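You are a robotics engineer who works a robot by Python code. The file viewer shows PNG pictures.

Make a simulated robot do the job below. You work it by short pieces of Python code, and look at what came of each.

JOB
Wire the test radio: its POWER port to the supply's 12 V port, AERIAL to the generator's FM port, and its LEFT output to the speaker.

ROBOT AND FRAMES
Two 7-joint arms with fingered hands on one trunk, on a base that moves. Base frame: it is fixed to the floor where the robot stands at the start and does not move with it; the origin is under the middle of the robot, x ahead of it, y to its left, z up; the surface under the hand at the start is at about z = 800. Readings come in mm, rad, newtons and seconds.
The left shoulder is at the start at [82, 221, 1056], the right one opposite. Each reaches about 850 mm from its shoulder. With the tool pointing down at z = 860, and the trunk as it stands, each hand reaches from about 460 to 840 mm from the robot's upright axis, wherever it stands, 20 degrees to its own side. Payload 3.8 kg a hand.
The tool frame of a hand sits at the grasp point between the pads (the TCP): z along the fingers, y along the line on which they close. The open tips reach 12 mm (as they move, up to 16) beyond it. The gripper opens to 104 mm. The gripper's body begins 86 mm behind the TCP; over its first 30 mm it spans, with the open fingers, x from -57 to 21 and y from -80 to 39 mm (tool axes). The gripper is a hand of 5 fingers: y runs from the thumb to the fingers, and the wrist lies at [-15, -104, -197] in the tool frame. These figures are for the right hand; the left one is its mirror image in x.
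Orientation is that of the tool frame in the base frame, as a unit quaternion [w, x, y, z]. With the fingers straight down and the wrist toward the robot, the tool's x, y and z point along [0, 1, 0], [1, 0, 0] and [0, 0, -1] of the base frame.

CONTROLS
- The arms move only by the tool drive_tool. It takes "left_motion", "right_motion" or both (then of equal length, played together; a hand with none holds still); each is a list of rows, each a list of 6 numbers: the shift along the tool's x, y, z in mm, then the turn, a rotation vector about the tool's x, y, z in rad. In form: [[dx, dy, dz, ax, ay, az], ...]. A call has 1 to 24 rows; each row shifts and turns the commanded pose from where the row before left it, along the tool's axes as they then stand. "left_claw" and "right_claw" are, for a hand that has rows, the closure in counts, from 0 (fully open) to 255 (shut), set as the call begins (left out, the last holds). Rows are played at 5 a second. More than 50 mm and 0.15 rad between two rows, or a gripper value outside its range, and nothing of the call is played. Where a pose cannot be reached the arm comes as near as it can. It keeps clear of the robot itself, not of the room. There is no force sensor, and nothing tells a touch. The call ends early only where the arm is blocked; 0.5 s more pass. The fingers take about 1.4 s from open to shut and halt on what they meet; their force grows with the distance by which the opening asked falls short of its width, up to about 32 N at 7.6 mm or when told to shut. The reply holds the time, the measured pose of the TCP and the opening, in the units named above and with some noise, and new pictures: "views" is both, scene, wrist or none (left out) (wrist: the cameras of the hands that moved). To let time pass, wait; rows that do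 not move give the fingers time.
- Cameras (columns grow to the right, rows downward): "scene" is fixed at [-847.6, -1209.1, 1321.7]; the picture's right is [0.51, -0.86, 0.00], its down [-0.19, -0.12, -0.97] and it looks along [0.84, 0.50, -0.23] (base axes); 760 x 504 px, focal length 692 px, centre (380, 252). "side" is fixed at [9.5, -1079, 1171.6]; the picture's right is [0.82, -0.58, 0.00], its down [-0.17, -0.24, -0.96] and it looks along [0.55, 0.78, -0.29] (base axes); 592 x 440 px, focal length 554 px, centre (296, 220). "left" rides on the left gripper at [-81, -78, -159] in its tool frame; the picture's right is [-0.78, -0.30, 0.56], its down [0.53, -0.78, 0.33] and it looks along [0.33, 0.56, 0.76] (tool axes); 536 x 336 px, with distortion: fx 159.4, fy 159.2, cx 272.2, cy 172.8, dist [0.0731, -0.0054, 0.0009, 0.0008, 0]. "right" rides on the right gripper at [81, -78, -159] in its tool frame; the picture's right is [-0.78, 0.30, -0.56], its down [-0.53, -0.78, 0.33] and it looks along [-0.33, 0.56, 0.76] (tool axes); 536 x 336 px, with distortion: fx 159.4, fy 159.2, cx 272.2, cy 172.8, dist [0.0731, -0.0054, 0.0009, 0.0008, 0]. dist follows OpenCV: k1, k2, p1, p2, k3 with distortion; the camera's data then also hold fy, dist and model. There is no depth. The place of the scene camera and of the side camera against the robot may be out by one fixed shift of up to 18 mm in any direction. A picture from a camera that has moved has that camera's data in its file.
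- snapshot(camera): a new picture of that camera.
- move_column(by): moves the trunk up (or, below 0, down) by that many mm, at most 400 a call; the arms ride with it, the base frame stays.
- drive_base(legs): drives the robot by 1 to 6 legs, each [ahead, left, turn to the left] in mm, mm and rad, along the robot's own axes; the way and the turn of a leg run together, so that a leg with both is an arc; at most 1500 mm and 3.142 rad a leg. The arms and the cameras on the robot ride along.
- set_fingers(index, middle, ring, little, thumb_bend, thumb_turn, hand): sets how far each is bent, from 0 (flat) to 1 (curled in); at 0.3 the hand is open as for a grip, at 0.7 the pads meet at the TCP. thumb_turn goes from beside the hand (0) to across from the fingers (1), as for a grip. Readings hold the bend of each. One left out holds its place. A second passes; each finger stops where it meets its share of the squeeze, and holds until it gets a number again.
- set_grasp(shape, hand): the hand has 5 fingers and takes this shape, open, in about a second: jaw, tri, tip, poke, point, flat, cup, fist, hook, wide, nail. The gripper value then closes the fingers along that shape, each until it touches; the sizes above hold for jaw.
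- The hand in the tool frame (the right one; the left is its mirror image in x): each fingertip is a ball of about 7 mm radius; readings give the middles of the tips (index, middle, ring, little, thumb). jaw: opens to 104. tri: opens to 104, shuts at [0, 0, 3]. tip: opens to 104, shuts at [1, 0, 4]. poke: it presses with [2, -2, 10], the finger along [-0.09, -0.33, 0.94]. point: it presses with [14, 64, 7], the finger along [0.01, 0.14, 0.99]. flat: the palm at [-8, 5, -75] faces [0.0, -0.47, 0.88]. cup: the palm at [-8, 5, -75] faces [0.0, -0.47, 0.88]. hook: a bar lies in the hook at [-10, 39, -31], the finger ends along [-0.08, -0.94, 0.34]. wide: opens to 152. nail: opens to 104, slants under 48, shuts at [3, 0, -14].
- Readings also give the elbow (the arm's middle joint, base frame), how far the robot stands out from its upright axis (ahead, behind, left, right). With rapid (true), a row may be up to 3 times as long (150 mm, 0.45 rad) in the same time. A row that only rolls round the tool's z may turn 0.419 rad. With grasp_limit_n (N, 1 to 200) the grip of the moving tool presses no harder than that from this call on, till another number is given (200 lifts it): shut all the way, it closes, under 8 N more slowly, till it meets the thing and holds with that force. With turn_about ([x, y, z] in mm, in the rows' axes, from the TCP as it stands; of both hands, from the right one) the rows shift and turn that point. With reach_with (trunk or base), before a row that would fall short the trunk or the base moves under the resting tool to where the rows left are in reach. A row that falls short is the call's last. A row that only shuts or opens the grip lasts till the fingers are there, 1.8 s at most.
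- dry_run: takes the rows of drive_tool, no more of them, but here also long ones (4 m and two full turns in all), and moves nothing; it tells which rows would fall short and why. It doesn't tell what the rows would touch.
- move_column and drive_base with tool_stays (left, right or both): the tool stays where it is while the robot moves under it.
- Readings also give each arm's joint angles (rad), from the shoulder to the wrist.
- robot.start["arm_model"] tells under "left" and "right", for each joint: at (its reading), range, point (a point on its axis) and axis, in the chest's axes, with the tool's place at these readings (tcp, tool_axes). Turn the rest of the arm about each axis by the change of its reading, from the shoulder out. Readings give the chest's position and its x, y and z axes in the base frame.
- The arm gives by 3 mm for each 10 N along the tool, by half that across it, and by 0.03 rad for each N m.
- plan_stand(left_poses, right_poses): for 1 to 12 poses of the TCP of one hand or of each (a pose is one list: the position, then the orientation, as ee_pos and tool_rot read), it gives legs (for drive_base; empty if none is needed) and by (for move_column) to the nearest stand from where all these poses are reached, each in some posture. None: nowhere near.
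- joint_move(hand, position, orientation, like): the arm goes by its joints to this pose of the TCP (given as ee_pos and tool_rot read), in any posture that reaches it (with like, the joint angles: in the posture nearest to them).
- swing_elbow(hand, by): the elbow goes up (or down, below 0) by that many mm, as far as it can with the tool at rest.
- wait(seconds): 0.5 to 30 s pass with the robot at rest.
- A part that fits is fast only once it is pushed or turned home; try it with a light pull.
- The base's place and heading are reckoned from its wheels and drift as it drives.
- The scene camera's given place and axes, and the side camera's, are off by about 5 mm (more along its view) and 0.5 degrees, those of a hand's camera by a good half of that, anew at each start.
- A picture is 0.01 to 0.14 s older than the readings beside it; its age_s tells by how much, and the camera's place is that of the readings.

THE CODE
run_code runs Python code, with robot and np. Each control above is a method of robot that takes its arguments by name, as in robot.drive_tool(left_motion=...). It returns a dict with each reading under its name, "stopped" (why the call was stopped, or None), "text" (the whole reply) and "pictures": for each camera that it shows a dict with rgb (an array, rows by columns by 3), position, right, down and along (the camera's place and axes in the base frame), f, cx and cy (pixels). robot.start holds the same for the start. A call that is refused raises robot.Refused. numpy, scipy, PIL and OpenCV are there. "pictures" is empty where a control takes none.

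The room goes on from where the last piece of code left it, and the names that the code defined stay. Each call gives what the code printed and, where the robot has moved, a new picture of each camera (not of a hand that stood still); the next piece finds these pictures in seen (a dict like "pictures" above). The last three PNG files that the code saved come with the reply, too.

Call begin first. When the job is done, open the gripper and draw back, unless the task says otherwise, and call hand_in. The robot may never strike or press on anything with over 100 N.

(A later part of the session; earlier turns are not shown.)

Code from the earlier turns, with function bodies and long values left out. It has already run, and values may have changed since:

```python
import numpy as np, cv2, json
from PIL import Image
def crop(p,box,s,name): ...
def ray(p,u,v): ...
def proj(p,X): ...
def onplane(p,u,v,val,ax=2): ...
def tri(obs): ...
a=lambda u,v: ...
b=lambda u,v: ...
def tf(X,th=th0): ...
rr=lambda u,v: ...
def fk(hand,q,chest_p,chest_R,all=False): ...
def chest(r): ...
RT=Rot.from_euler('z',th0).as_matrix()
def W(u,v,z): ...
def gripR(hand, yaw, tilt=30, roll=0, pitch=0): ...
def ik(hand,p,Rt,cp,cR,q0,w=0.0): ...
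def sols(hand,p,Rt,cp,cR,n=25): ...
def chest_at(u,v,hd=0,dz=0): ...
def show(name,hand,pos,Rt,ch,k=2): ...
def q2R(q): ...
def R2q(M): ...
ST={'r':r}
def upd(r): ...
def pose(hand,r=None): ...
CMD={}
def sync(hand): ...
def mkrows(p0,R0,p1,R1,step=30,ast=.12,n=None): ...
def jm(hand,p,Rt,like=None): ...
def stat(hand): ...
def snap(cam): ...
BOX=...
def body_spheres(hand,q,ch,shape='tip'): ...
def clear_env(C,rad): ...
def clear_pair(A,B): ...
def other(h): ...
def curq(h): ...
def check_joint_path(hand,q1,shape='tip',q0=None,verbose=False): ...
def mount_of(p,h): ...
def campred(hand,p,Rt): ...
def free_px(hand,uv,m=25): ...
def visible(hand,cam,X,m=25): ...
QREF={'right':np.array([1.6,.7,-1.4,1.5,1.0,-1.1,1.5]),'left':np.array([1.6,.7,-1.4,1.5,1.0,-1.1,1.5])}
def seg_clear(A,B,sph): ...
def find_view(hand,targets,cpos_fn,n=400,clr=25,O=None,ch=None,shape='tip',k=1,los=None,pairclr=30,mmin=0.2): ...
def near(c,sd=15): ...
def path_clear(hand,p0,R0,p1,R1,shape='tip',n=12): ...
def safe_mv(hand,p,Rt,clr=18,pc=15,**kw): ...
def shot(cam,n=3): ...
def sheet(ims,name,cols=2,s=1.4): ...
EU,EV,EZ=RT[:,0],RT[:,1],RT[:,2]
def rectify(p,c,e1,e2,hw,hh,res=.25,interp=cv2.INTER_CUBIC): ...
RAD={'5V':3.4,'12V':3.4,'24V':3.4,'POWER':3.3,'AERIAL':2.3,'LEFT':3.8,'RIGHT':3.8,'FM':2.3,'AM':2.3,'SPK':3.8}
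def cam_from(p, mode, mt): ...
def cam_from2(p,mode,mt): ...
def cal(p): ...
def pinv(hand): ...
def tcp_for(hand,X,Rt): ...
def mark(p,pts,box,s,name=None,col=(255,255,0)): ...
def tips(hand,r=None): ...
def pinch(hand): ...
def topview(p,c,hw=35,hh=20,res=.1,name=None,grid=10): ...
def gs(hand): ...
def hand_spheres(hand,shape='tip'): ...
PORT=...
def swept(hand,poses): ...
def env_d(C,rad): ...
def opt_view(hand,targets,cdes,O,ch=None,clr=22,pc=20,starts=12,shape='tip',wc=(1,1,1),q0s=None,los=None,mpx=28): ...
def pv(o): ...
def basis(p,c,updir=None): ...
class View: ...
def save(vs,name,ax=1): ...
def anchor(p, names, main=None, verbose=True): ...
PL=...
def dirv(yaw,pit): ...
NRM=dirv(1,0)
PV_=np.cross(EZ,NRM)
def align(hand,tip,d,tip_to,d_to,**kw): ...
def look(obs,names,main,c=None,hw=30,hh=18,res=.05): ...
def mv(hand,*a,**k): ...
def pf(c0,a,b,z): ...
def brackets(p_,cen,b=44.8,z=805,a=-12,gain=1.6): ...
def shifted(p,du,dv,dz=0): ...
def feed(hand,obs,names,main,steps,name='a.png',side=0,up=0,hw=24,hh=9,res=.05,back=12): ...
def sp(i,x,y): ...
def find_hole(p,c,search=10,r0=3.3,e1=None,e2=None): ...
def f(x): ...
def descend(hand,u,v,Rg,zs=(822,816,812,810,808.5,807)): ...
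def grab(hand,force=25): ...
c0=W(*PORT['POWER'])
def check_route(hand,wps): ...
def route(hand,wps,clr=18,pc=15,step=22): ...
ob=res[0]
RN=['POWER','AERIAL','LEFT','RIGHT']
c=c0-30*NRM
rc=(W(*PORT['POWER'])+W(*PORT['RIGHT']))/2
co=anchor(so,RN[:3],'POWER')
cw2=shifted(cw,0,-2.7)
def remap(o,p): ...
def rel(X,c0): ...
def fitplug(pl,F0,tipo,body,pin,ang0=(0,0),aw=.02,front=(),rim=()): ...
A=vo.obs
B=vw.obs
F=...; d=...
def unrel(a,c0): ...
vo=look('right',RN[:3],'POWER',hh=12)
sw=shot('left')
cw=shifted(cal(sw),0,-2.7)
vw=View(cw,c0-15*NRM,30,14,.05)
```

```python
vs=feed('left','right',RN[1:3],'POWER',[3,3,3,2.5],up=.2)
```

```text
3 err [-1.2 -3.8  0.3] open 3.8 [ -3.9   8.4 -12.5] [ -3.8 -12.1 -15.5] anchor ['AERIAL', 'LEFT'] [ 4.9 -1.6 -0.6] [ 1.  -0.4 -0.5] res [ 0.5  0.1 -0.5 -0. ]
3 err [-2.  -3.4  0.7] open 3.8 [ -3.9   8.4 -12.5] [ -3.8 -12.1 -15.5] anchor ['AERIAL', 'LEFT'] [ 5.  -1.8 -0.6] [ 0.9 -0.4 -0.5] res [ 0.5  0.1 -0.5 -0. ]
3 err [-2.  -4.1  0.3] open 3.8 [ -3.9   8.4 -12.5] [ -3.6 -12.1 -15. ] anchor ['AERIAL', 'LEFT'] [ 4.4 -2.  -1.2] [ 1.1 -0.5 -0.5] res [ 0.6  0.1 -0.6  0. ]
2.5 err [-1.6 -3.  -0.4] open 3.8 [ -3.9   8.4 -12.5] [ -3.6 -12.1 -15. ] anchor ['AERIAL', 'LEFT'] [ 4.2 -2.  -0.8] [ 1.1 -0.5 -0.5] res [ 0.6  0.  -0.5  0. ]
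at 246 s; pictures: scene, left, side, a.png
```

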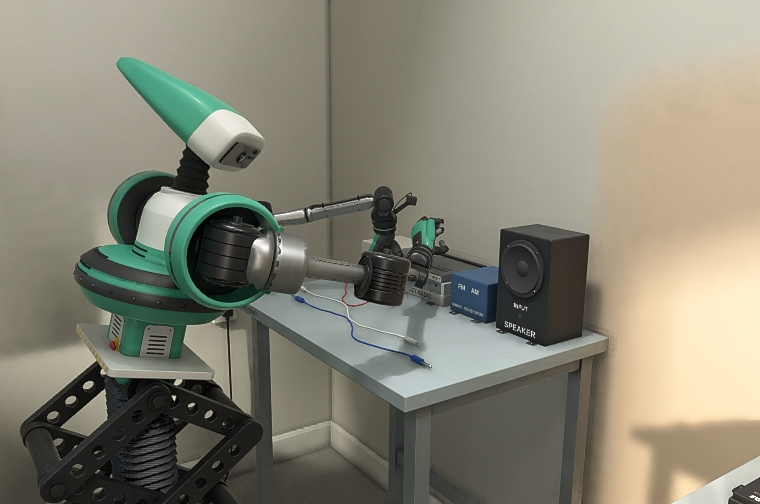

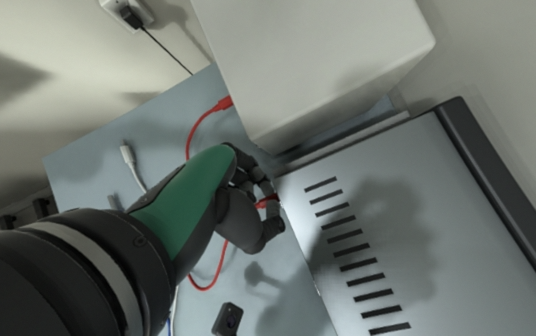

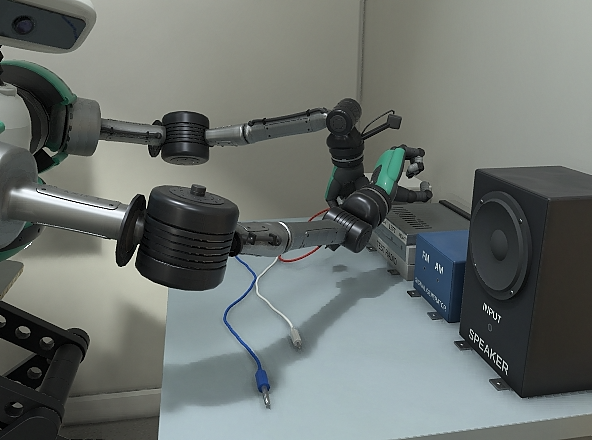

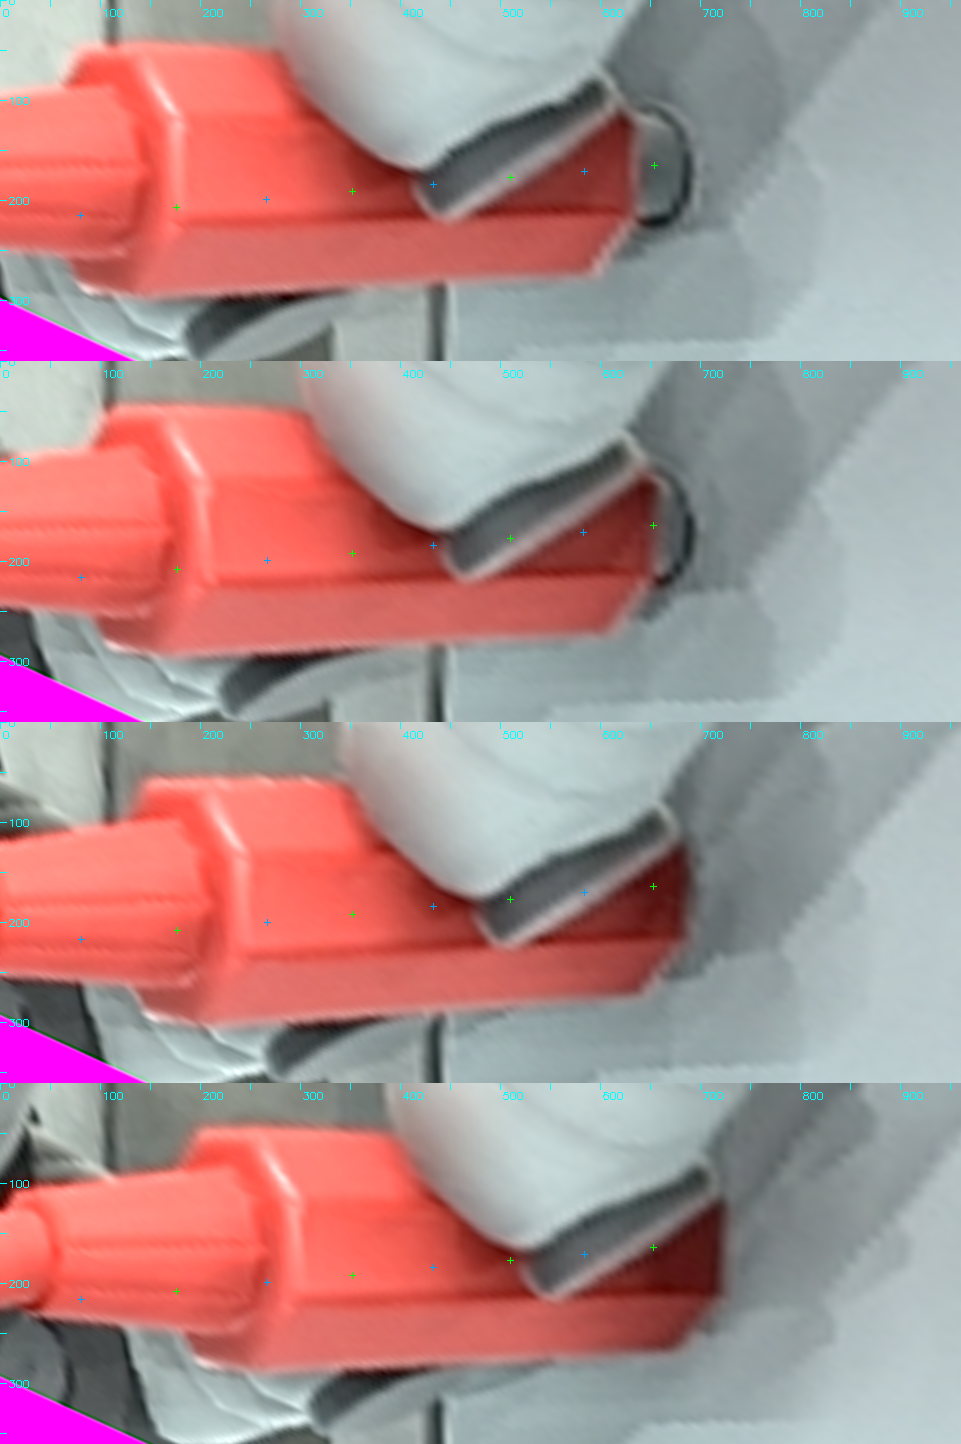

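```python
vs=feed('left','right',RN[1:3],'POWER',[1.5,2,-5,-3],up=-1.2)
```

```text
1.5 err [-2.8 -3.1  0.4] open 3.8 [ -3.9   8.4 -12.5] [ -3.6 -12.1 -15. ] anchor ['AERIAL', 'LEFT'] [ 3.5 -0.4 -0.7] [ 1.2 -0.5 -0.4] res [ 0.6  0.  -0.6  0. ]
!! off by 7.0 mm 0.1 deg clock: 248.2
2 err [-4.9 -4.5  1.5] open 3.6 [ -3.9   8.4 -12.5] [ -3.6 -12.1 -15. ] anchor ['AERIAL', 'LEFT'] [ 3.4 -0.6 -0.7] [ 1.  -0.4 -0.4] res [ 0.5  0.  -0.5  0. ]
!! off by 4.7 mm 0.3 deg clock: 249.8
-5 err [-0.5 -4.1  1.1] open 3.6 [ -3.9   8.4 -12.5] [ -4.4 -12.3 -14.8] anchor ['AERIAL', 'LEFT'] [ 4.3 -1.2 -1.2] [ 1.1 -0.4 -0.5] res [ 0.6  0.1 -0.5 -0. ]
-3 err [ 2.2 -3.4  0.7] open 3.3 [ -3.9   7.1 -13.1] [ -4.2 -13.3 -15.2] anchor ['AERIAL', 'LEFT'] [ 3.3 -0.8 -1.3] [ 0.9 -0.3 -0.3] res [ 0.5  0.  -0.4  0. ]
at 252 s; pictures: scene, side, a.png
```

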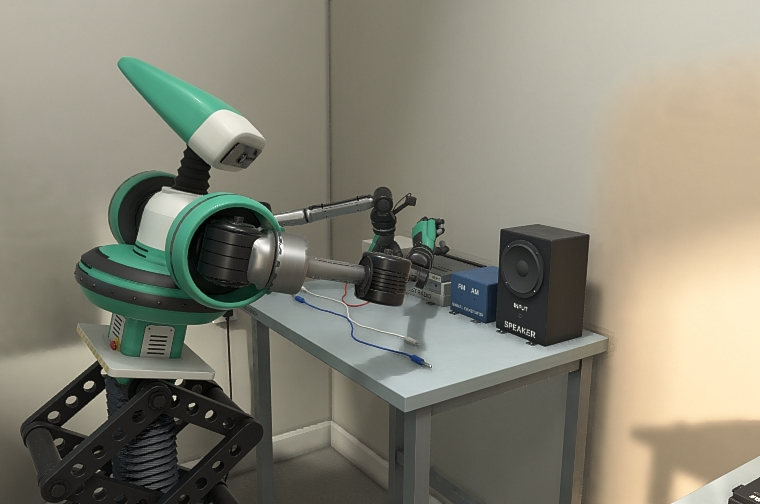

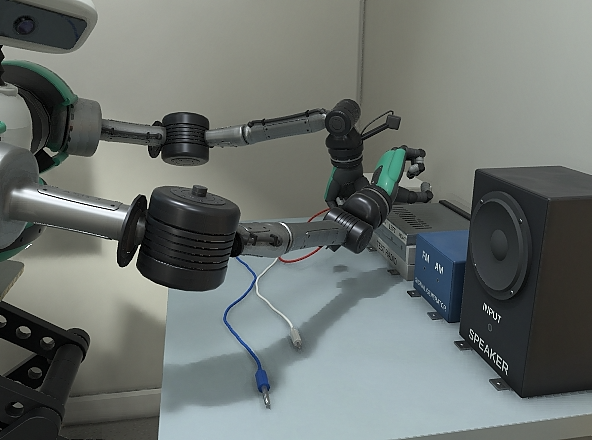

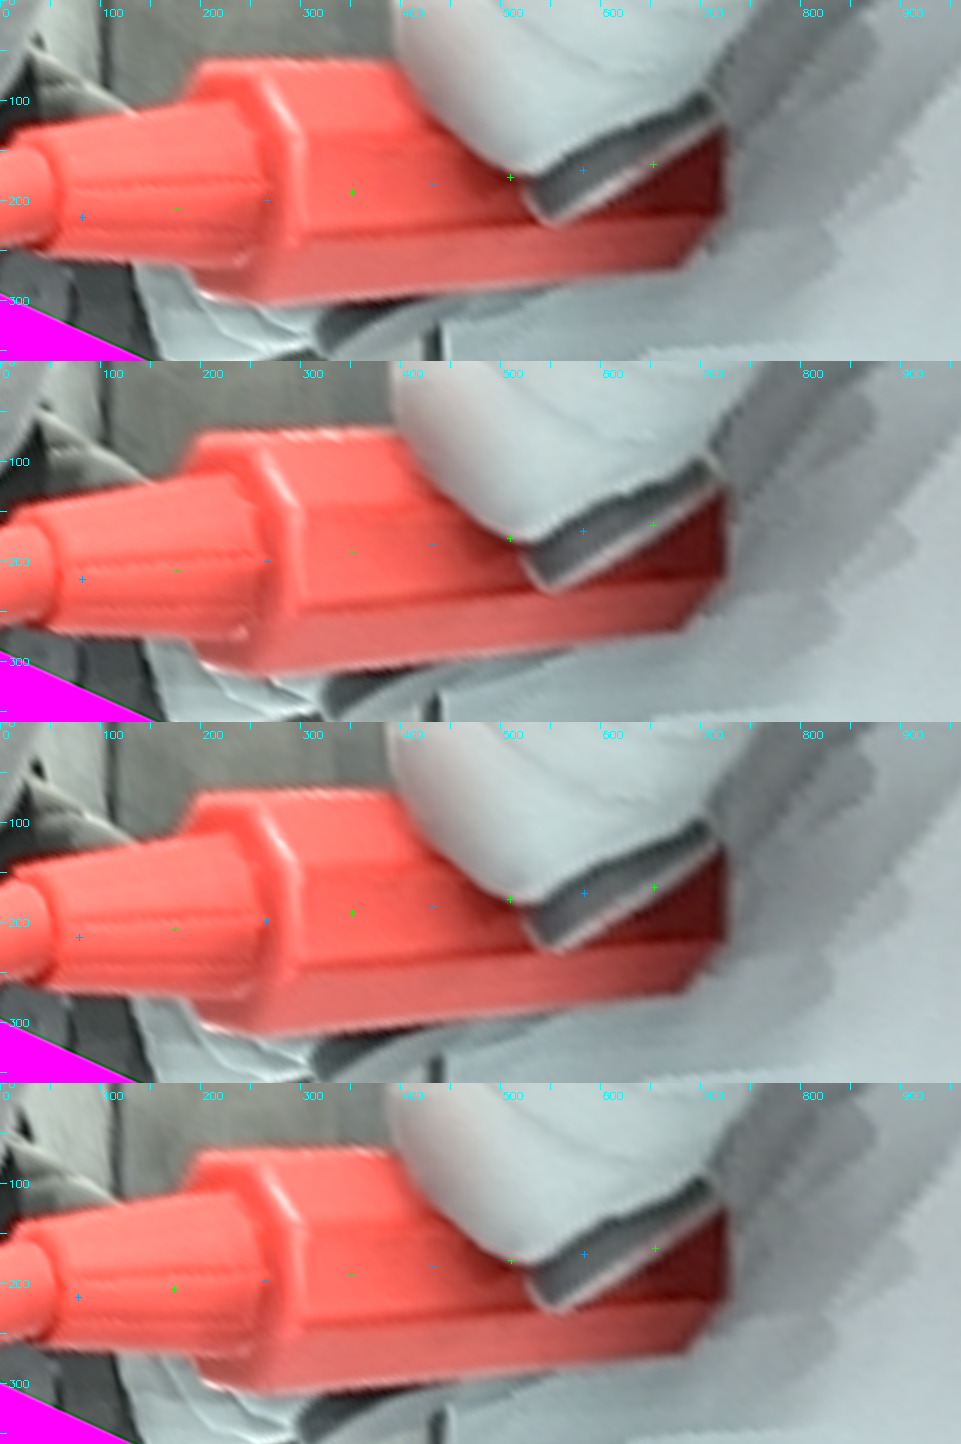

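```python
def release(hand,obs,names,main,pl,neutral=2.5,side=0,away=(-40,0,40)):
    c0=W(*PORT[main])
    mv(hand,CMD[hand][0]+neutral*NRM+side*PV_,step=1.5)
    mv(hand,claw=190); upd(robot.wait(seconds=.5)); gs(hand)
    v1=look(obs,names,main,c=c0-15*NRM,hw=40,hh=20,res=.1)
    zt=CMD[hand][1][:,2]
    mv(hand,CMD[hand][0]-3*NRM,step=3)
    mv(hand,CMD[hand][0]-30*zt,step=6)
    mv(hand,CMD[hand][0]+W(*away),step=12)
    v2=look(obs,names,main,c=c0-15*NRM,hw=40,hh=20,res=.1); v2.plug(c0,NRM,PL[pl])
    save([v1,v2],'a.png',0); stat(hand)
release('left','right',RN[1:3],'POWER','red',side=-1.5,away=(-40,30,50))
```

```text
open 26.5 [ -2.9  20.  -13.5] [ -2.2 -20.7 -15.1] dist 40.7 pinch [781.9  21.  849.9]
anchor ['AERIAL', 'LEFT'] [ 3.9 -0.9 -1.6] [ 1.  -0.4 -0.4] res [ 0.5  0.1 -0.5 -0. ]
anchor ['AERIAL', 'LEFT'] [ 3.9 -0.8 -1.5] [ 1.  -0.4 -0.4] res [ 0.5  0.1 -0.5 -0. ]
left T [730.9  56.9 913.6] err [-1.5 -2.4 -0.6] rot [0.1, 0.03, 0.07] open 26.5 q [1.625, 0.614, -1.047, 1.401, 1.07, -1.92, 2.363] elb [ 419.8  225.1 1020.4]
at 258 s; pictures: scene, left, side, a.png
```

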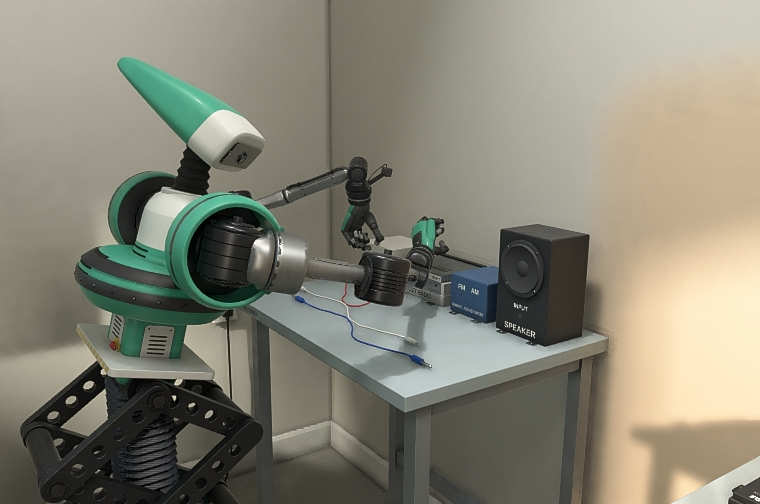

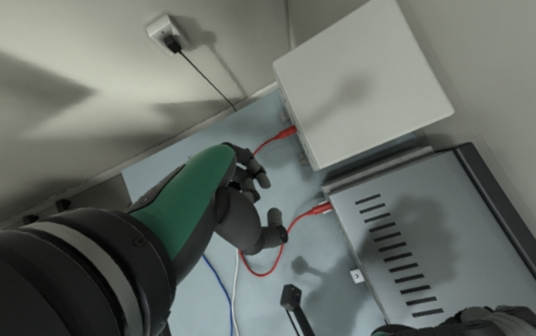

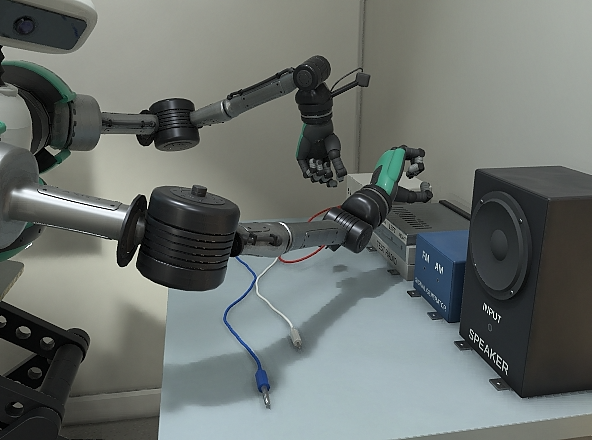

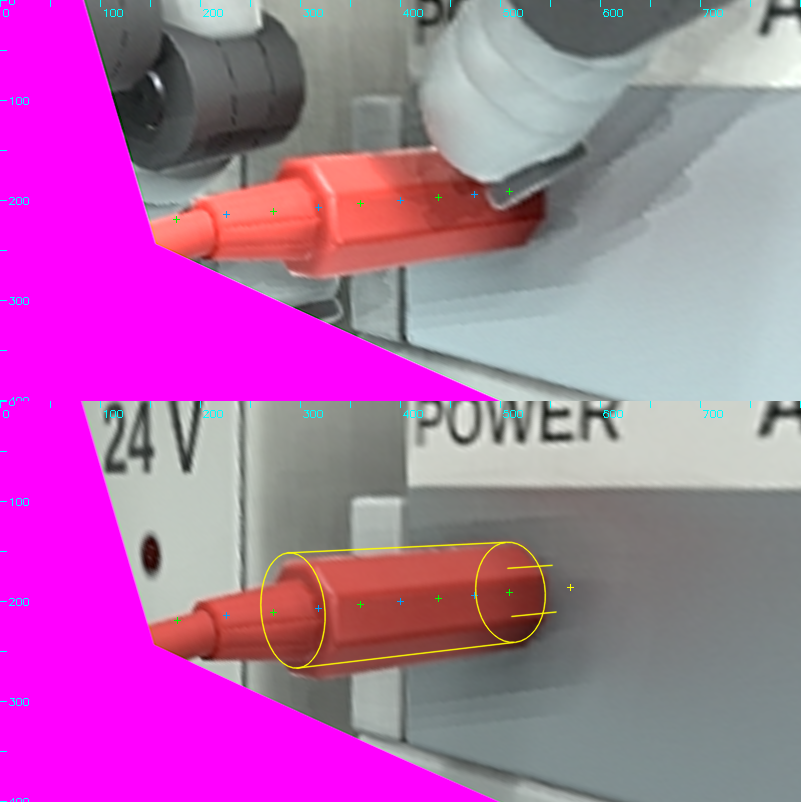

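```python
mv('left',W(660,150,1020),gripR('left',-40,20,-15),step=25); stat('left')
Rp=gripR('right',80,20); 
route('right',[(ob['p']+W(-15,-60,50),ob['R']),(ob['p']+W(-70,-110,150),ob['R']),(W(620,-260,1030),Rp)])
BOX['plug12']=([745,138,843],[800,152,858]); BOX['plugP']=([750,9,843],[800,23,858])
c0=W(*PORT['AERIAL'])
for bv in (40,110):
    ch=chest_at(90,bv); print('base',bv); Cs=[];rs=[]
    for nm,X,Rt in(('pick',W(574,166,809),gripR('right',90,20)),('pre',c0-55*NRM,gripR('right',1,14,33)),('ins',c0-15*NRM,gripR('right',1,10,33))):
        q,ok,pts=ik('right',tcp_for('right',X,Rt),Rt,*ch,QREF['right']); print('  ',nm,ok,q.round(2).tolist(),tf(pts[3]).round(),clear_env(*body_spheres('right',q,ch)))
        if nm!='pick': C,rad=body_spheres('right',q,ch); Cs.append(C);rs.append(rad)
    O=(np.concatenate(Cs),np.concatenate(rs))
    res=opt_view('left',[c0,c0-35*NRM],tuple(np.array(PORT['AERIAL'])+[-60,120,34]),O,ch=ch,wc=(2,.6,2))
    for o in res[:4]: pv(o)
```

```text
left T [ 660.1  146.7 1018.6] err [ 0.1 -3.3 -1.4] rot [0.03, -0.41, 0.26] open 26.5 q [1.77, 1.089, -1.009, 1.798, 1.25, -1.761, 1.606] elb [ 325.1  324.1 1058.7]
  leg [ 22. 209.]
  leg [ 64. 242.]
  leg [108. 249.]
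every row is in reach
right T [ 852.7 -121.1 1010.2] err [-0.4 -4.4 -0.5] rot [-0.06, 0.01, 0.01] open 26.4 q [1.62, 0.469, -1.562, 1.33, -1.333, -0.579, 1.958] elb [ 445.3 -468.9  997.7]
right T [ 796.8 -169.9 1109.4] err [-1.3 -3.2 -1.3] rot [-0.06, 0.01, 0.01] open 26.4 q [1.784, 0.754, -1.52, 1.721, -0.93, -0.497, 1.648] elb [ 407.  -542.7 1047.1]
right T [ 620.1 -261.7 1029.4] err [ 0.1 -1.7 -0.6] rot [0.32, 0.03, -0.03] open 26.4 q [2.152, 1.012, -1.454, 2.08, 1.374, -1.346, 1.422] elb [ 343.9 -599.8 1119.1]
base 40
   pick True [1.57, 0.32, -1.58, 1.91, 0.63, -1.31, 1.8] [ 448. -242.  983.] (-4.548905078498592, 'table', 39)
   pre True [1.62, 0.4, -1.26, 1.29, 1.12, -1.66, 2.52] [ 447. -264. 1007.] (9.720568651091849, 'plugP', 39)
   ins True [1.69, 0.23, -1.28, 0.93, 1.16, -1.63, 2.3] [ 460. -217. 1023.] (-1.2502599882694767, 'radio', 36)
cost 33 cam [739. 111. 896.] tcp [618. -41. 896.] env 21 pair 20 vis 0.00 [1.12, 0.42, -0.88, 1.39, 2.09, -1.25, 2.07] elb [393. 364. 891.] px [522.  25.]
cost 36 cam [739. 114. 896.] tcp [619. -39. 894.] env 21 pair 20 vis 0.00 [1.11, 0.41, -0.85, 1.4, 2.05, -1.28, 2.1] elb [391. 362. 888.] px [522.  34.]
cost 40 cam [740. 116. 896.] tcp [619. -36. 893.] env 21 pair 20 vis 0.00 [1.39, 0.55, -1.29, 1.4, 2.44, -1.09, 1.95] elb [413. 395. 951.] px [520.  44.]
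cost 77 cam [736. 129. 899.] tcp [631. -35. 906.] env 21 pair 20 vis 0.01 [1.13, 0.51, -0.99, 1.44, 2.28, -1.02, 1.79] elb [385. 387. 896.] px [416.  29.]
base 110
   pick True [1.55, 0.57, -1.56, 2.08, 0.64, -1.26, 1.74] [ 423. -239.  984.] (-4.549330549594856, 'table', 39)
   pre True [1.61, 0.57, -1.26, 1.38, 1.16, -1.64, 2.43] [ 427. -242. 1009.] (9.720296462396632, 'plugP', 39)
   ins True [1.67, 0.41, -1.28, 1.03, 1.19, -1.62, 2.23] [ 448. -197. 1022.] (-1.266506459644006, 'radio', 36)
cost 35 cam [734. 105. 895.] tcp [890.   5. 954.] env 21 pair 20 vis 0.00 [1.58, 0.09, -1.28, 0.7, -0.19, 0.38, 0.39] elb [457. 332. 991.] px [393.  98.]
cost 56 cam [726. 108. 890.] tcp [880.  16. 965.] env 22 pair 18 vis 0.00 [1.54, 0.18, -1.28, 0.87, 0.08, 0.32, 0.1] elb [454. 359. 980.] px [404.  96.]
cost 151 cam [739. 184. 887.] tcp [835.  49. 990.] env 21 pair 20 vis 0.00 [1.4, 0.4, -1.18, 1.31, 2.66, -0.14, 2.8] elb [430. 424. 951.] px [290.  59.]
cost 842 cam [739. 314. 877.] tcp [732. 233. 701.] env 21 pair 266 vis 0.01 [1.19, 0.44, -0.86, 0.75, 1.76, -1.15, 0.08] elb [402. 439. 908.] px [503.  25.]
at 268 s; pictures: scene, right, left, side
```

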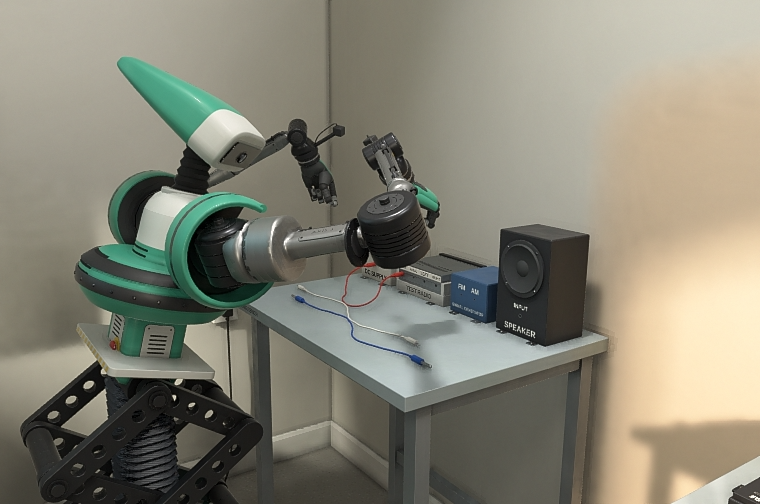

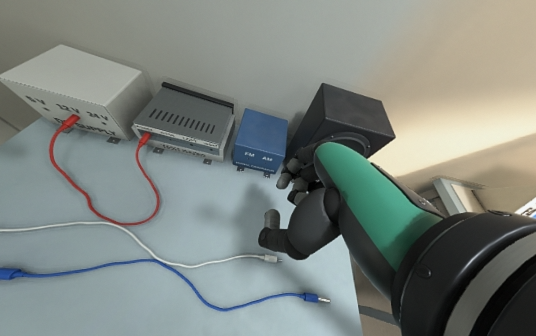

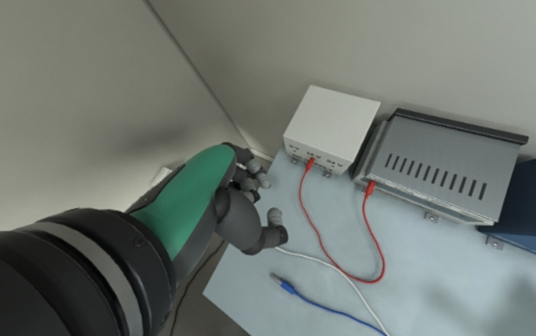

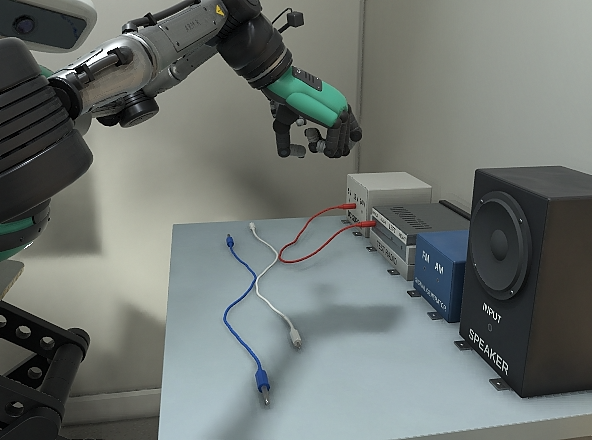

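```python
mv('right',W(620,-340,1030)); 
route('left',[(W(720,60,1080),gripR('left',-60,30,-15))])
print(clear_pair(body_spheres('left',curq('left'),chest(ST['r'])),body_spheres('right',curq('right'),chest(ST['r']))))
```

```text
leg [157. 348.]
every row is in reach
left T [ 720.8   58.4 1080.9] err [ 0.8 -1.6  0.9] rot [0.03, 0.04, 0.17] open 26.5 q [1.833, 0.805, -0.953, 1.504, 1.295, -1.634, 1.361] elb [ 387.   270.5 1075.4]
347.3063755266648
at 271 s; pictures: scene, right, left, side
```

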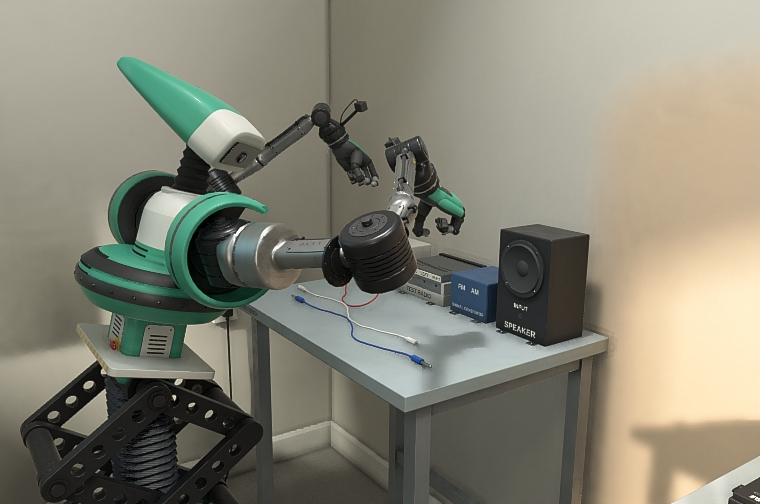

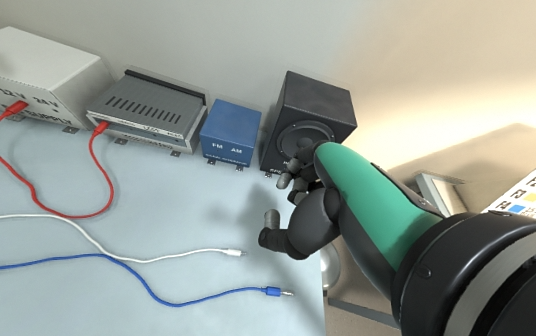

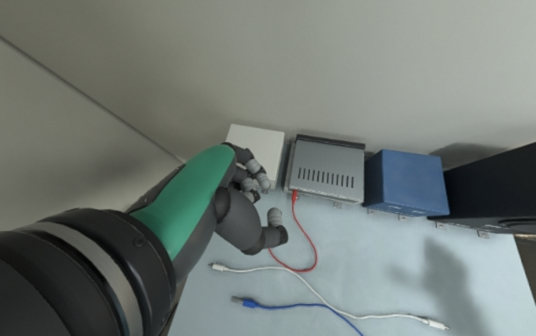

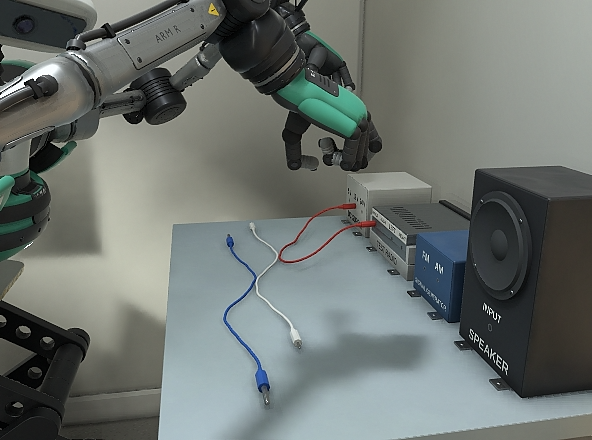

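```python
def drive(du,dv):
    r=upd(robot.drive_base(legs=[[du,dv,0]])); print(r['robot x, y, heading'],tf(list(r['robot x, y, heading'][:2])+[0]),r['stands out']); sync('left');sync('right');stat('left');stat('right')
drive(0,240)
Rg=gripR('right',90,20)
route('right',[(W(600,60,900),Rg),(tcp_for('right',W(574,150,850),Rg),Rg)])
s1=shot('right')
for k in ['5V','24V','AERIAL','LEFT','RIGHT']:
    o=find_hole(cal(s1),W(*PORT[k]),search=9,r0=RAD[k]); 
    if o: print(k,tf(o[2])-PORT[k],'%.1f %.1f'%(o[1],o[3]))
topview(cal(s1),(574,168,809),45,25,.1,'a.png');
```

```text
[116.4, 44.5, -0.433] [86.7 89.5  0. ] [688.0, 385.0, 492.0, 557.0]
left T [ 718.9  294.9 1078.9] err [0. 0. 0.] rot [0.0, 0.0, 0.0] open 26.5 q [1.833, 0.805, -0.953, 1.504, 1.295, -1.634, 1.363] elb [ 382.8  508.6 1071.8]
right T [ 618.7 -106.6 1027.8] err [0. 0. 0.] rot [0.0, 0.0, 0.0] open 26.4 q [2.108, 1.232, -1.405, 2.082, 1.442, -1.314, 1.196] elb [ 290.8 -394.5 1095.8]
  leg [101. 223.]
  leg [ 36. 199.]
every row is in reach
right T [600.6  63.6 901.7] err [0.6 3.6 1.7] rot [0.04, -0.07, 0.01] open 26.4 q [1.915, 0.859, -1.578, 2.171, 1.052, -1.155, 1.562] elb [ 386.7 -329.3 1075.1]
right T [574.8 153.9 838.1] err [0.8 1.9 2.6] rot [0.14, -0.13, 0.0] open 26.4 q [1.791, 0.55, -1.656, 2.1, 0.803, -1.229, 1.829] elb [ 437.6 -253.3 1044.9]
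5V [ 0.   6.5 -1.6] 4.0 2.8
24V [ 0.   6.2 -1.3] 3.8 2.9
AERIAL [ 0.   7.1 -0.8] 2.3 3.5
LEFT [ 0.   7.6 -0.7] 3.8 3.7
RIGHT [ 0.   8.4 -0.6] 2.9 4.5
at 278 s; pictures: scene, right, left, side, a.png
```

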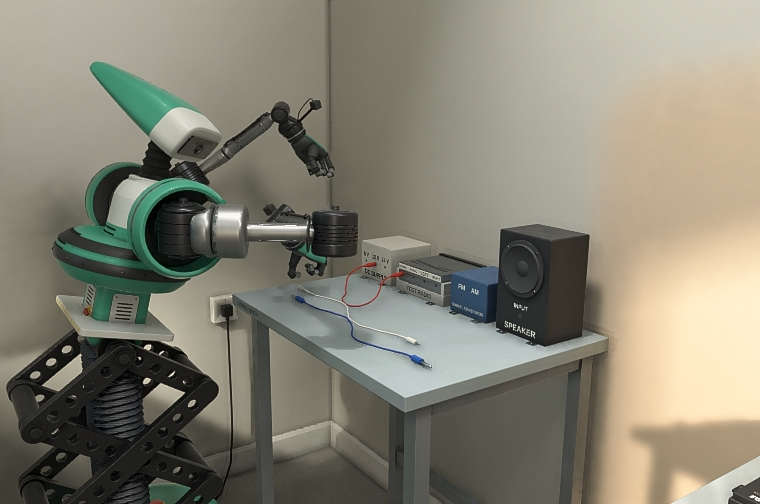

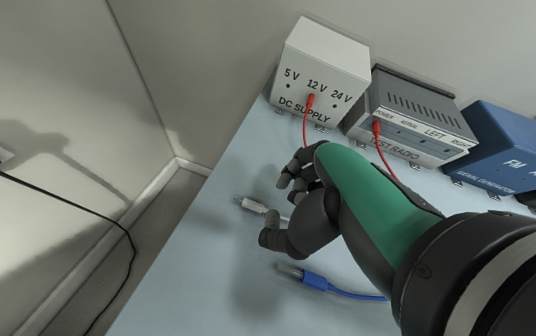

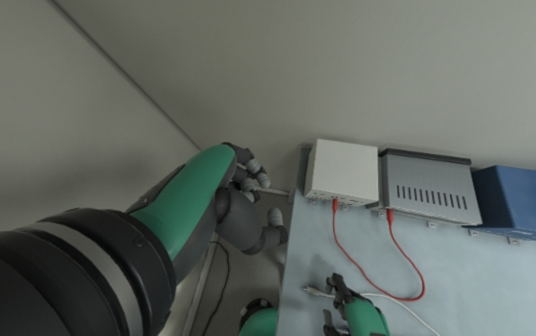

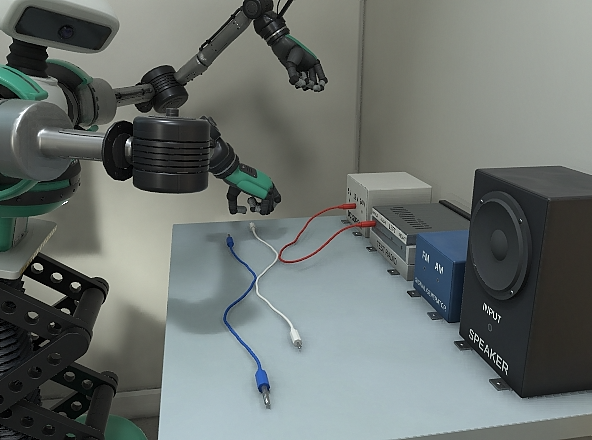

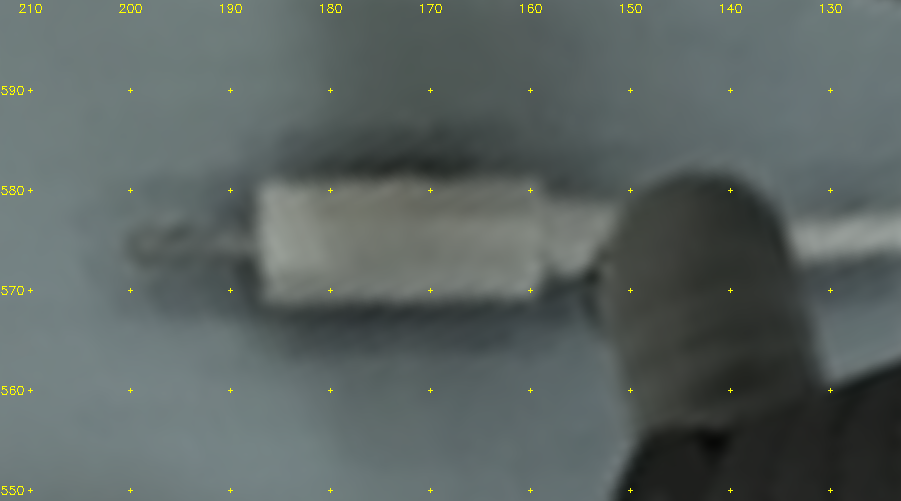

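```python
def shift_world(du,dv):
    for k in PORT: PORT[k]=tuple(np.array(PORT[k])+[du,dv,0])
    for k in BOX:
        lo,hi=BOX[k]; BOX[k]=(list(np.array(lo)+[du,dv,0]),list(np.array(hi)+[du,dv,0]))
shift_world(-1.5,6.5)
def pick_down(hand,u,v,Rg,zmin=803):
    es=[]
    for z in (834,826,818):
        mv(hand,tcp_for(hand,W(u,v,z),Rg),Rg,step=10,claw=190 if z==834 else None); es.append(pose(hand)[0]-CMD[hand][0])
    b=np.mean(es,0); print('bias',RT.T@b)
    for z in np.arange(812,zmin-.1,-1.5):
        r=mv(hand,tcp_for(hand,W(u,v,z),Rg)-b,Rg,step=8); e=pose(hand)[0]-CMD[hand][0]-b
        print(z,tf(pinch(hand)),RT.T@e,r[hand+'_opening'],r[hand+'_fingertips'][0],r[hand+'_fingertips'][4])
        if e[2]>2.2 and z<809: break
    s2=shot(hand); topview(cal(s2),(u,v,809),40,24,.1,'a.png'); return s2
Rg=gripR('right',90.5,20)
s2=pick_down('right',575,170,Rg)
```

```text
bias [0.6 0.9 0.7]
812.0 [575.1 169.4 812.2] [ 0.1 -0.6  0.2] 26.4 [2.0, 20.6, -14.1] [2.0, -20.6, -14.7]
810.5 [574.4 170.1 810.7] [-0.5  0.1  0.2] 26.4 [2.0, 20.6, -14.1] [2.0, -20.6, -14.7]
809.0 [575.2 169.8 809.7] [ 0.2 -0.2  0.7] 26.4 [2.0, 20.6, -14.1] [2.0, -20.6, -14.7]
807.5 [574.8 171.2 808.1] [-0.2  1.2  0.6] 26.2 [2.0, 20.6, -14.1] [2.0, -20.6, -14.7]
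806.0 [574.8 171.  807.8] [-0.2  1.1  1.8] 26.7 [2.0, 20.6, -14.1] [2.0, -20.6, -14.7]
!! off by 5.4 mm 0.1 deg clock: 283.5
804.5 [574.2 169.7 809.2] [-0.8 -0.3  4.7] 27.4 [2.0, 20.6, -14.1] [2.1, -21.0, -15.5]
at 284 s; pictures: scene, right, side, a.png
```

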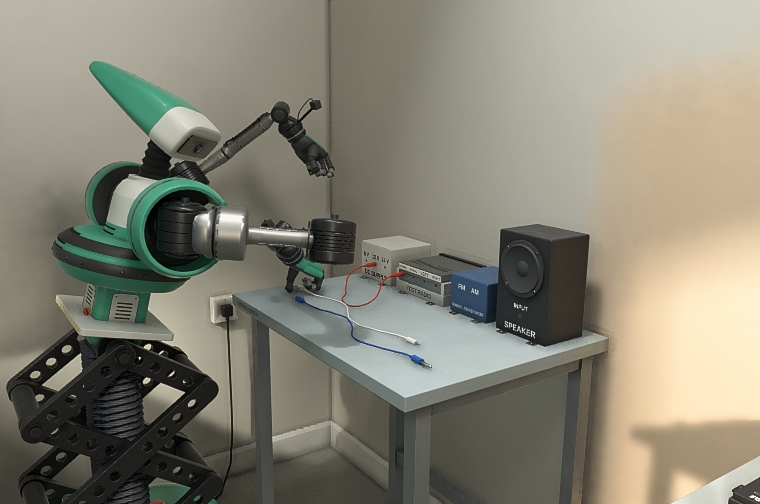

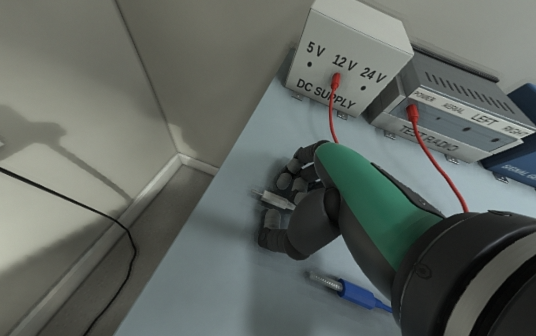

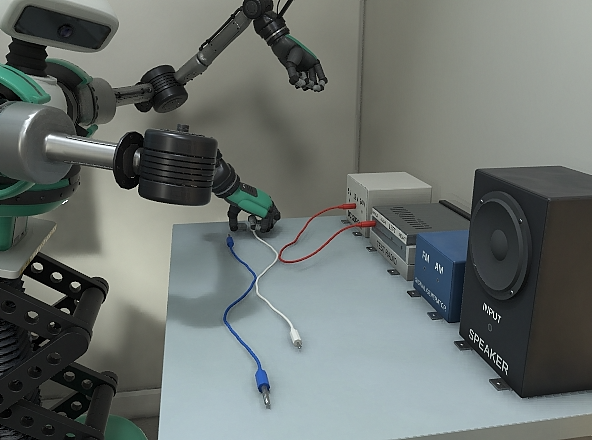

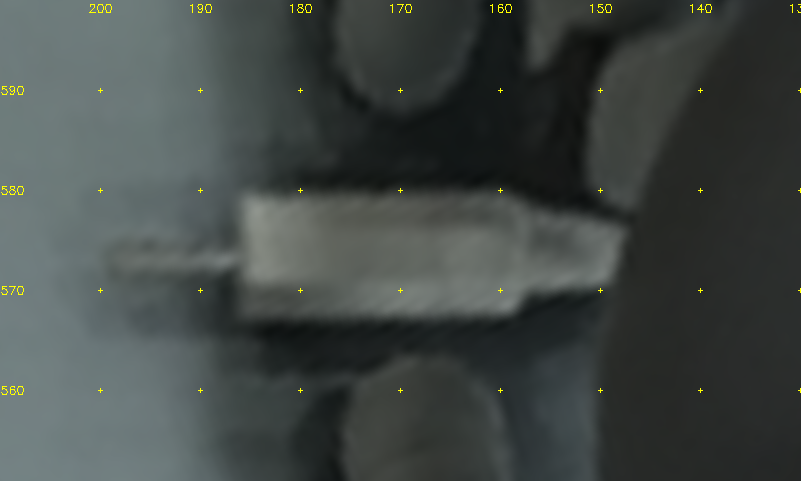

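```python
mv('right',CMD['right'][0]+W(0,0,1.5)); grab('right')
```

```text
open 7.6 [  4.8   9.3 -13.2] [  3.  -14.9 -15.1] dist 24.3 pinch [574.7 169.8 809.5]
open 6.6 [  4.8   9.3 -13.2] [  3.6 -13.  -14.8] dist 22.4 pinch [575.5 170.9 816.2]
open 3.8 [  4.7   6.8 -13.1] [  3.6 -13.  -14.8] dist 19.9 pinch [575.3 171.1 816.1]
at 288 s; pictures: scene, right, side, a.png
```

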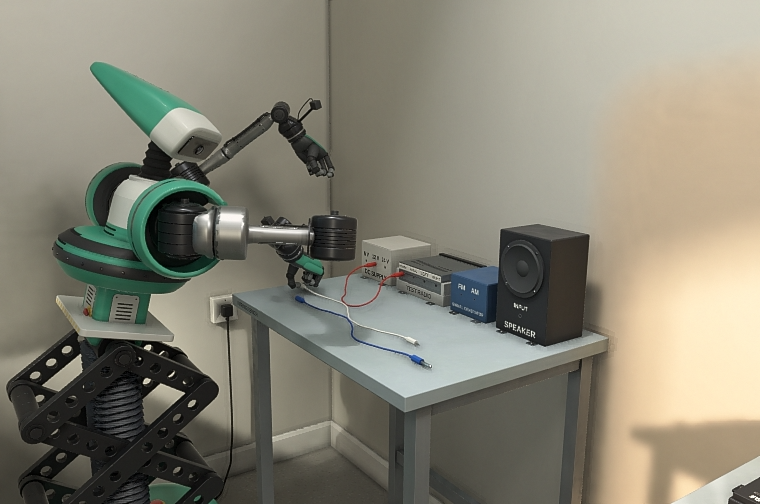

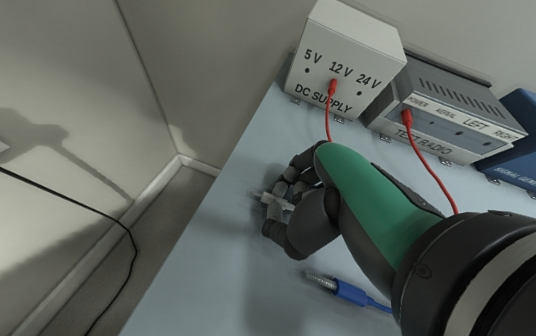

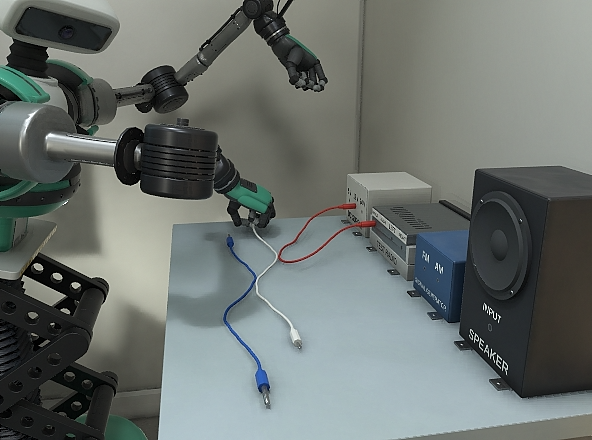

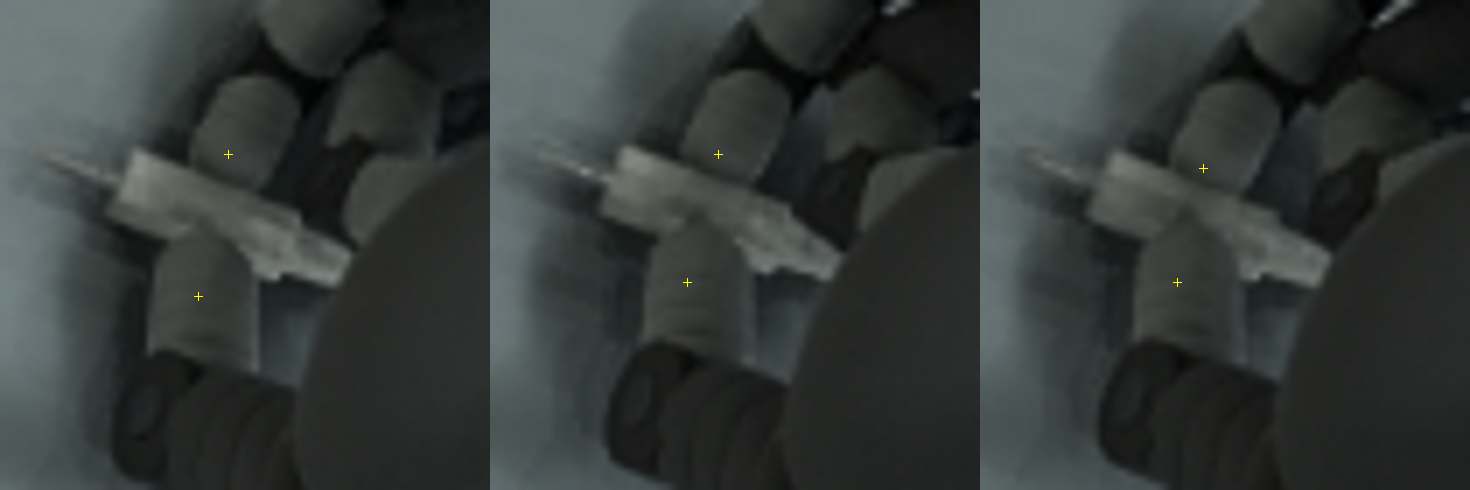

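```python
c0=W(*PORT['AERIAL'])
Ri=gripR('right',1,15,33); Rh=gripR('right',50,18,15)
mv('right',tcp_for('right',W(578,160,870),Rg),step=12)
mv('right',tcp_for('right',W(640,-20,930),Rh),Rh,step=15,ast=.08); gs('right')
mv('right',tcp_for('right',c0-85*NRM+W(0,-10,25),Ri),Ri,step=12,ast=.08); gs('right')
mv('right',tcp_for('right',c0-62*NRM+W(0,-4,0),Ri),Ri,step=8); gs('right'); stat('right')
O=swept('right',[(tcp_for('right',c0-g*NRM-4*PV_,R_),R_) for g in(62,40,14) for R_ in(Ri,gripR('right',1,9,33))])
res=opt_view('left',[c0,c0-35*NRM],tuple(np.array(PORT['AERIAL'])+[-60,120,34]),O,wc=(2,.6,2),q0s=np.array([1.58,0.09,-1.28,0.7,-0.19,0.38,0.39]),starts=8)
for o in res[:4]: pv(o)
```

```text
open 3.4 [  4.7   6.8 -13.1] [  3.6 -13.  -14.8] dist 19.9 pinch [639.8 -19.2 930.6]
open 3.4 [  4.7   6.8 -13.1] [  3.6 -13.  -14.8] dist 19.9 pinch [713.7 -33.8 877.1]
open 3.4 [  4.7   6.8 -13.1] [  3.6 -13.  -14.8] dist 19.9 pinch [736.5 -27.6 851.8]
right T [737.2 -19.6 839.6] err [0.2 1.6 0.6] rot [0.0, 0.05, 0.26] open 3.4 q [1.749, 0.572, -1.48, 1.417, 1.288, -1.534, 2.548] elb [ 429.8 -259.9 1042.8]
cost 32 cam [734. 110. 895.] tcp [890.   8. 952.] env 21 pair 20 vis 0.00 [1.67, 0.15, -1.54, 0.72, 0.23, 0.43, 0.21] elb [ 457.  329. 1014.] px [392.  99.]
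cost 33 cam [734. 110. 895.] tcp [890.   8. 952.] env 21 pair 20 vis 0.00 [1.52, 0.12, -1.15, 0.72, -0.43, 0.44, 0.52] elb [451. 322. 984.] px [392.  99.]
cost 41 cam [727. 106. 888.] tcp [871.  22. 989.] env 21 pair 20 vis 0.00 [1.77, 0.22, -1.88, 0.86, -1.97, -0.7, 2.76] elb [ 457.  352. 1033.] px [479. 109.]
cost 129 cam [734. 165. 899.] tcp [868.  57. 991.] env 21 pair 54 vis -0.00 [1.62, 0.32, -1.46, 0.85, 0.34, 0.66, 0.06] elb [ 448.  380. 1005.] px [439.  87.]
at 297 s; pictures: scene, right, side
```

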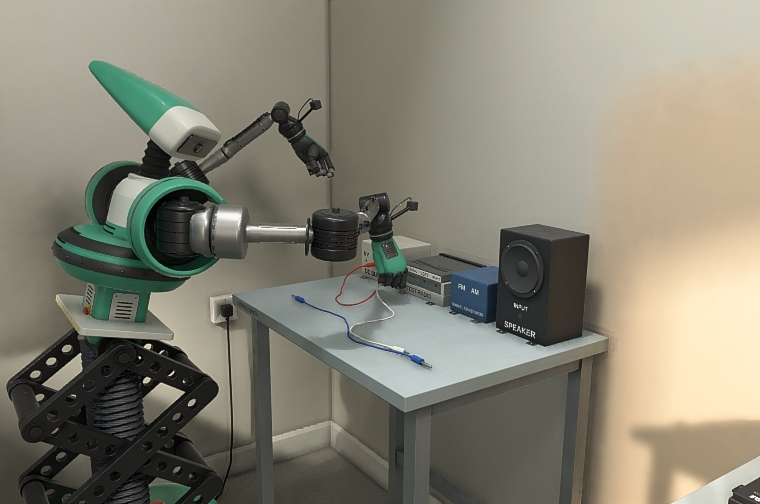

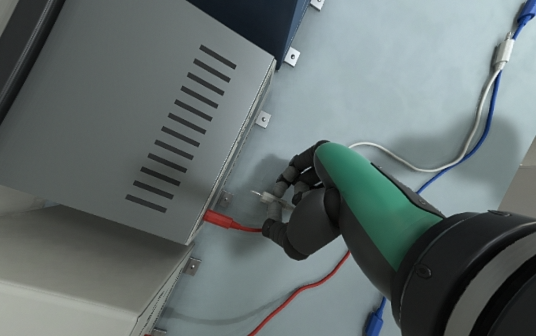

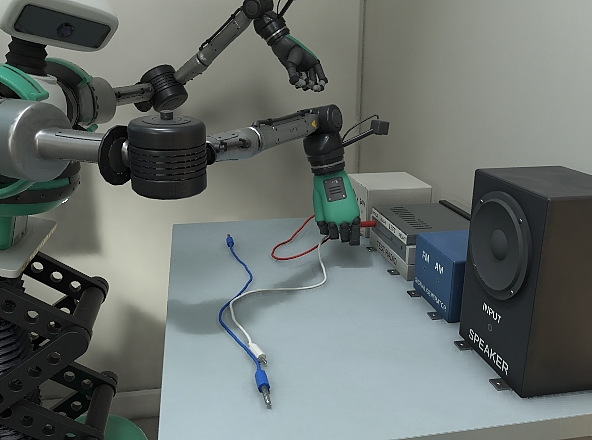

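```python
ob=res[2]
route('left',[(ob['p']+W(-50,170,130),ob['R']),(ob['p']+W(-15,70,40),ob['R']),(ob['p'],ob['R'])])
```

```text
leg [121. 194.]
  leg [57. 92.]
  leg [21. 40.]
every row is in reach
left T [ 821.2  192.6 1119.3] err [-0.   0.9  0.7] rot [0.17, -0.14, -0.04] open 26.5 q [1.606, 0.784, -1.169, 1.37, 0.106, 0.461, 0.421] elb [ 389.2  501.9 1021.2]
left T [ 856.5   93.1 1030.8] err [0.2 1.4 2.2] rot [0.01, -0.13, -0.01] open 26.5 q [1.447, 0.447, -1.098, 1.124, 0.075, 0.464, 0.188] elb [426.5 417.5 967.1]
left T [871.3  22.5 989.6] err [0.  0.8 1. ] rot [0.01, -0.13, -0.01] open 26.5 q [1.415, 0.197, -1.066, 0.876, 0.051, 0.51, 0.068] elb [440.4 347.5 951.8]
at 305 s; pictures: scene, left, side
```

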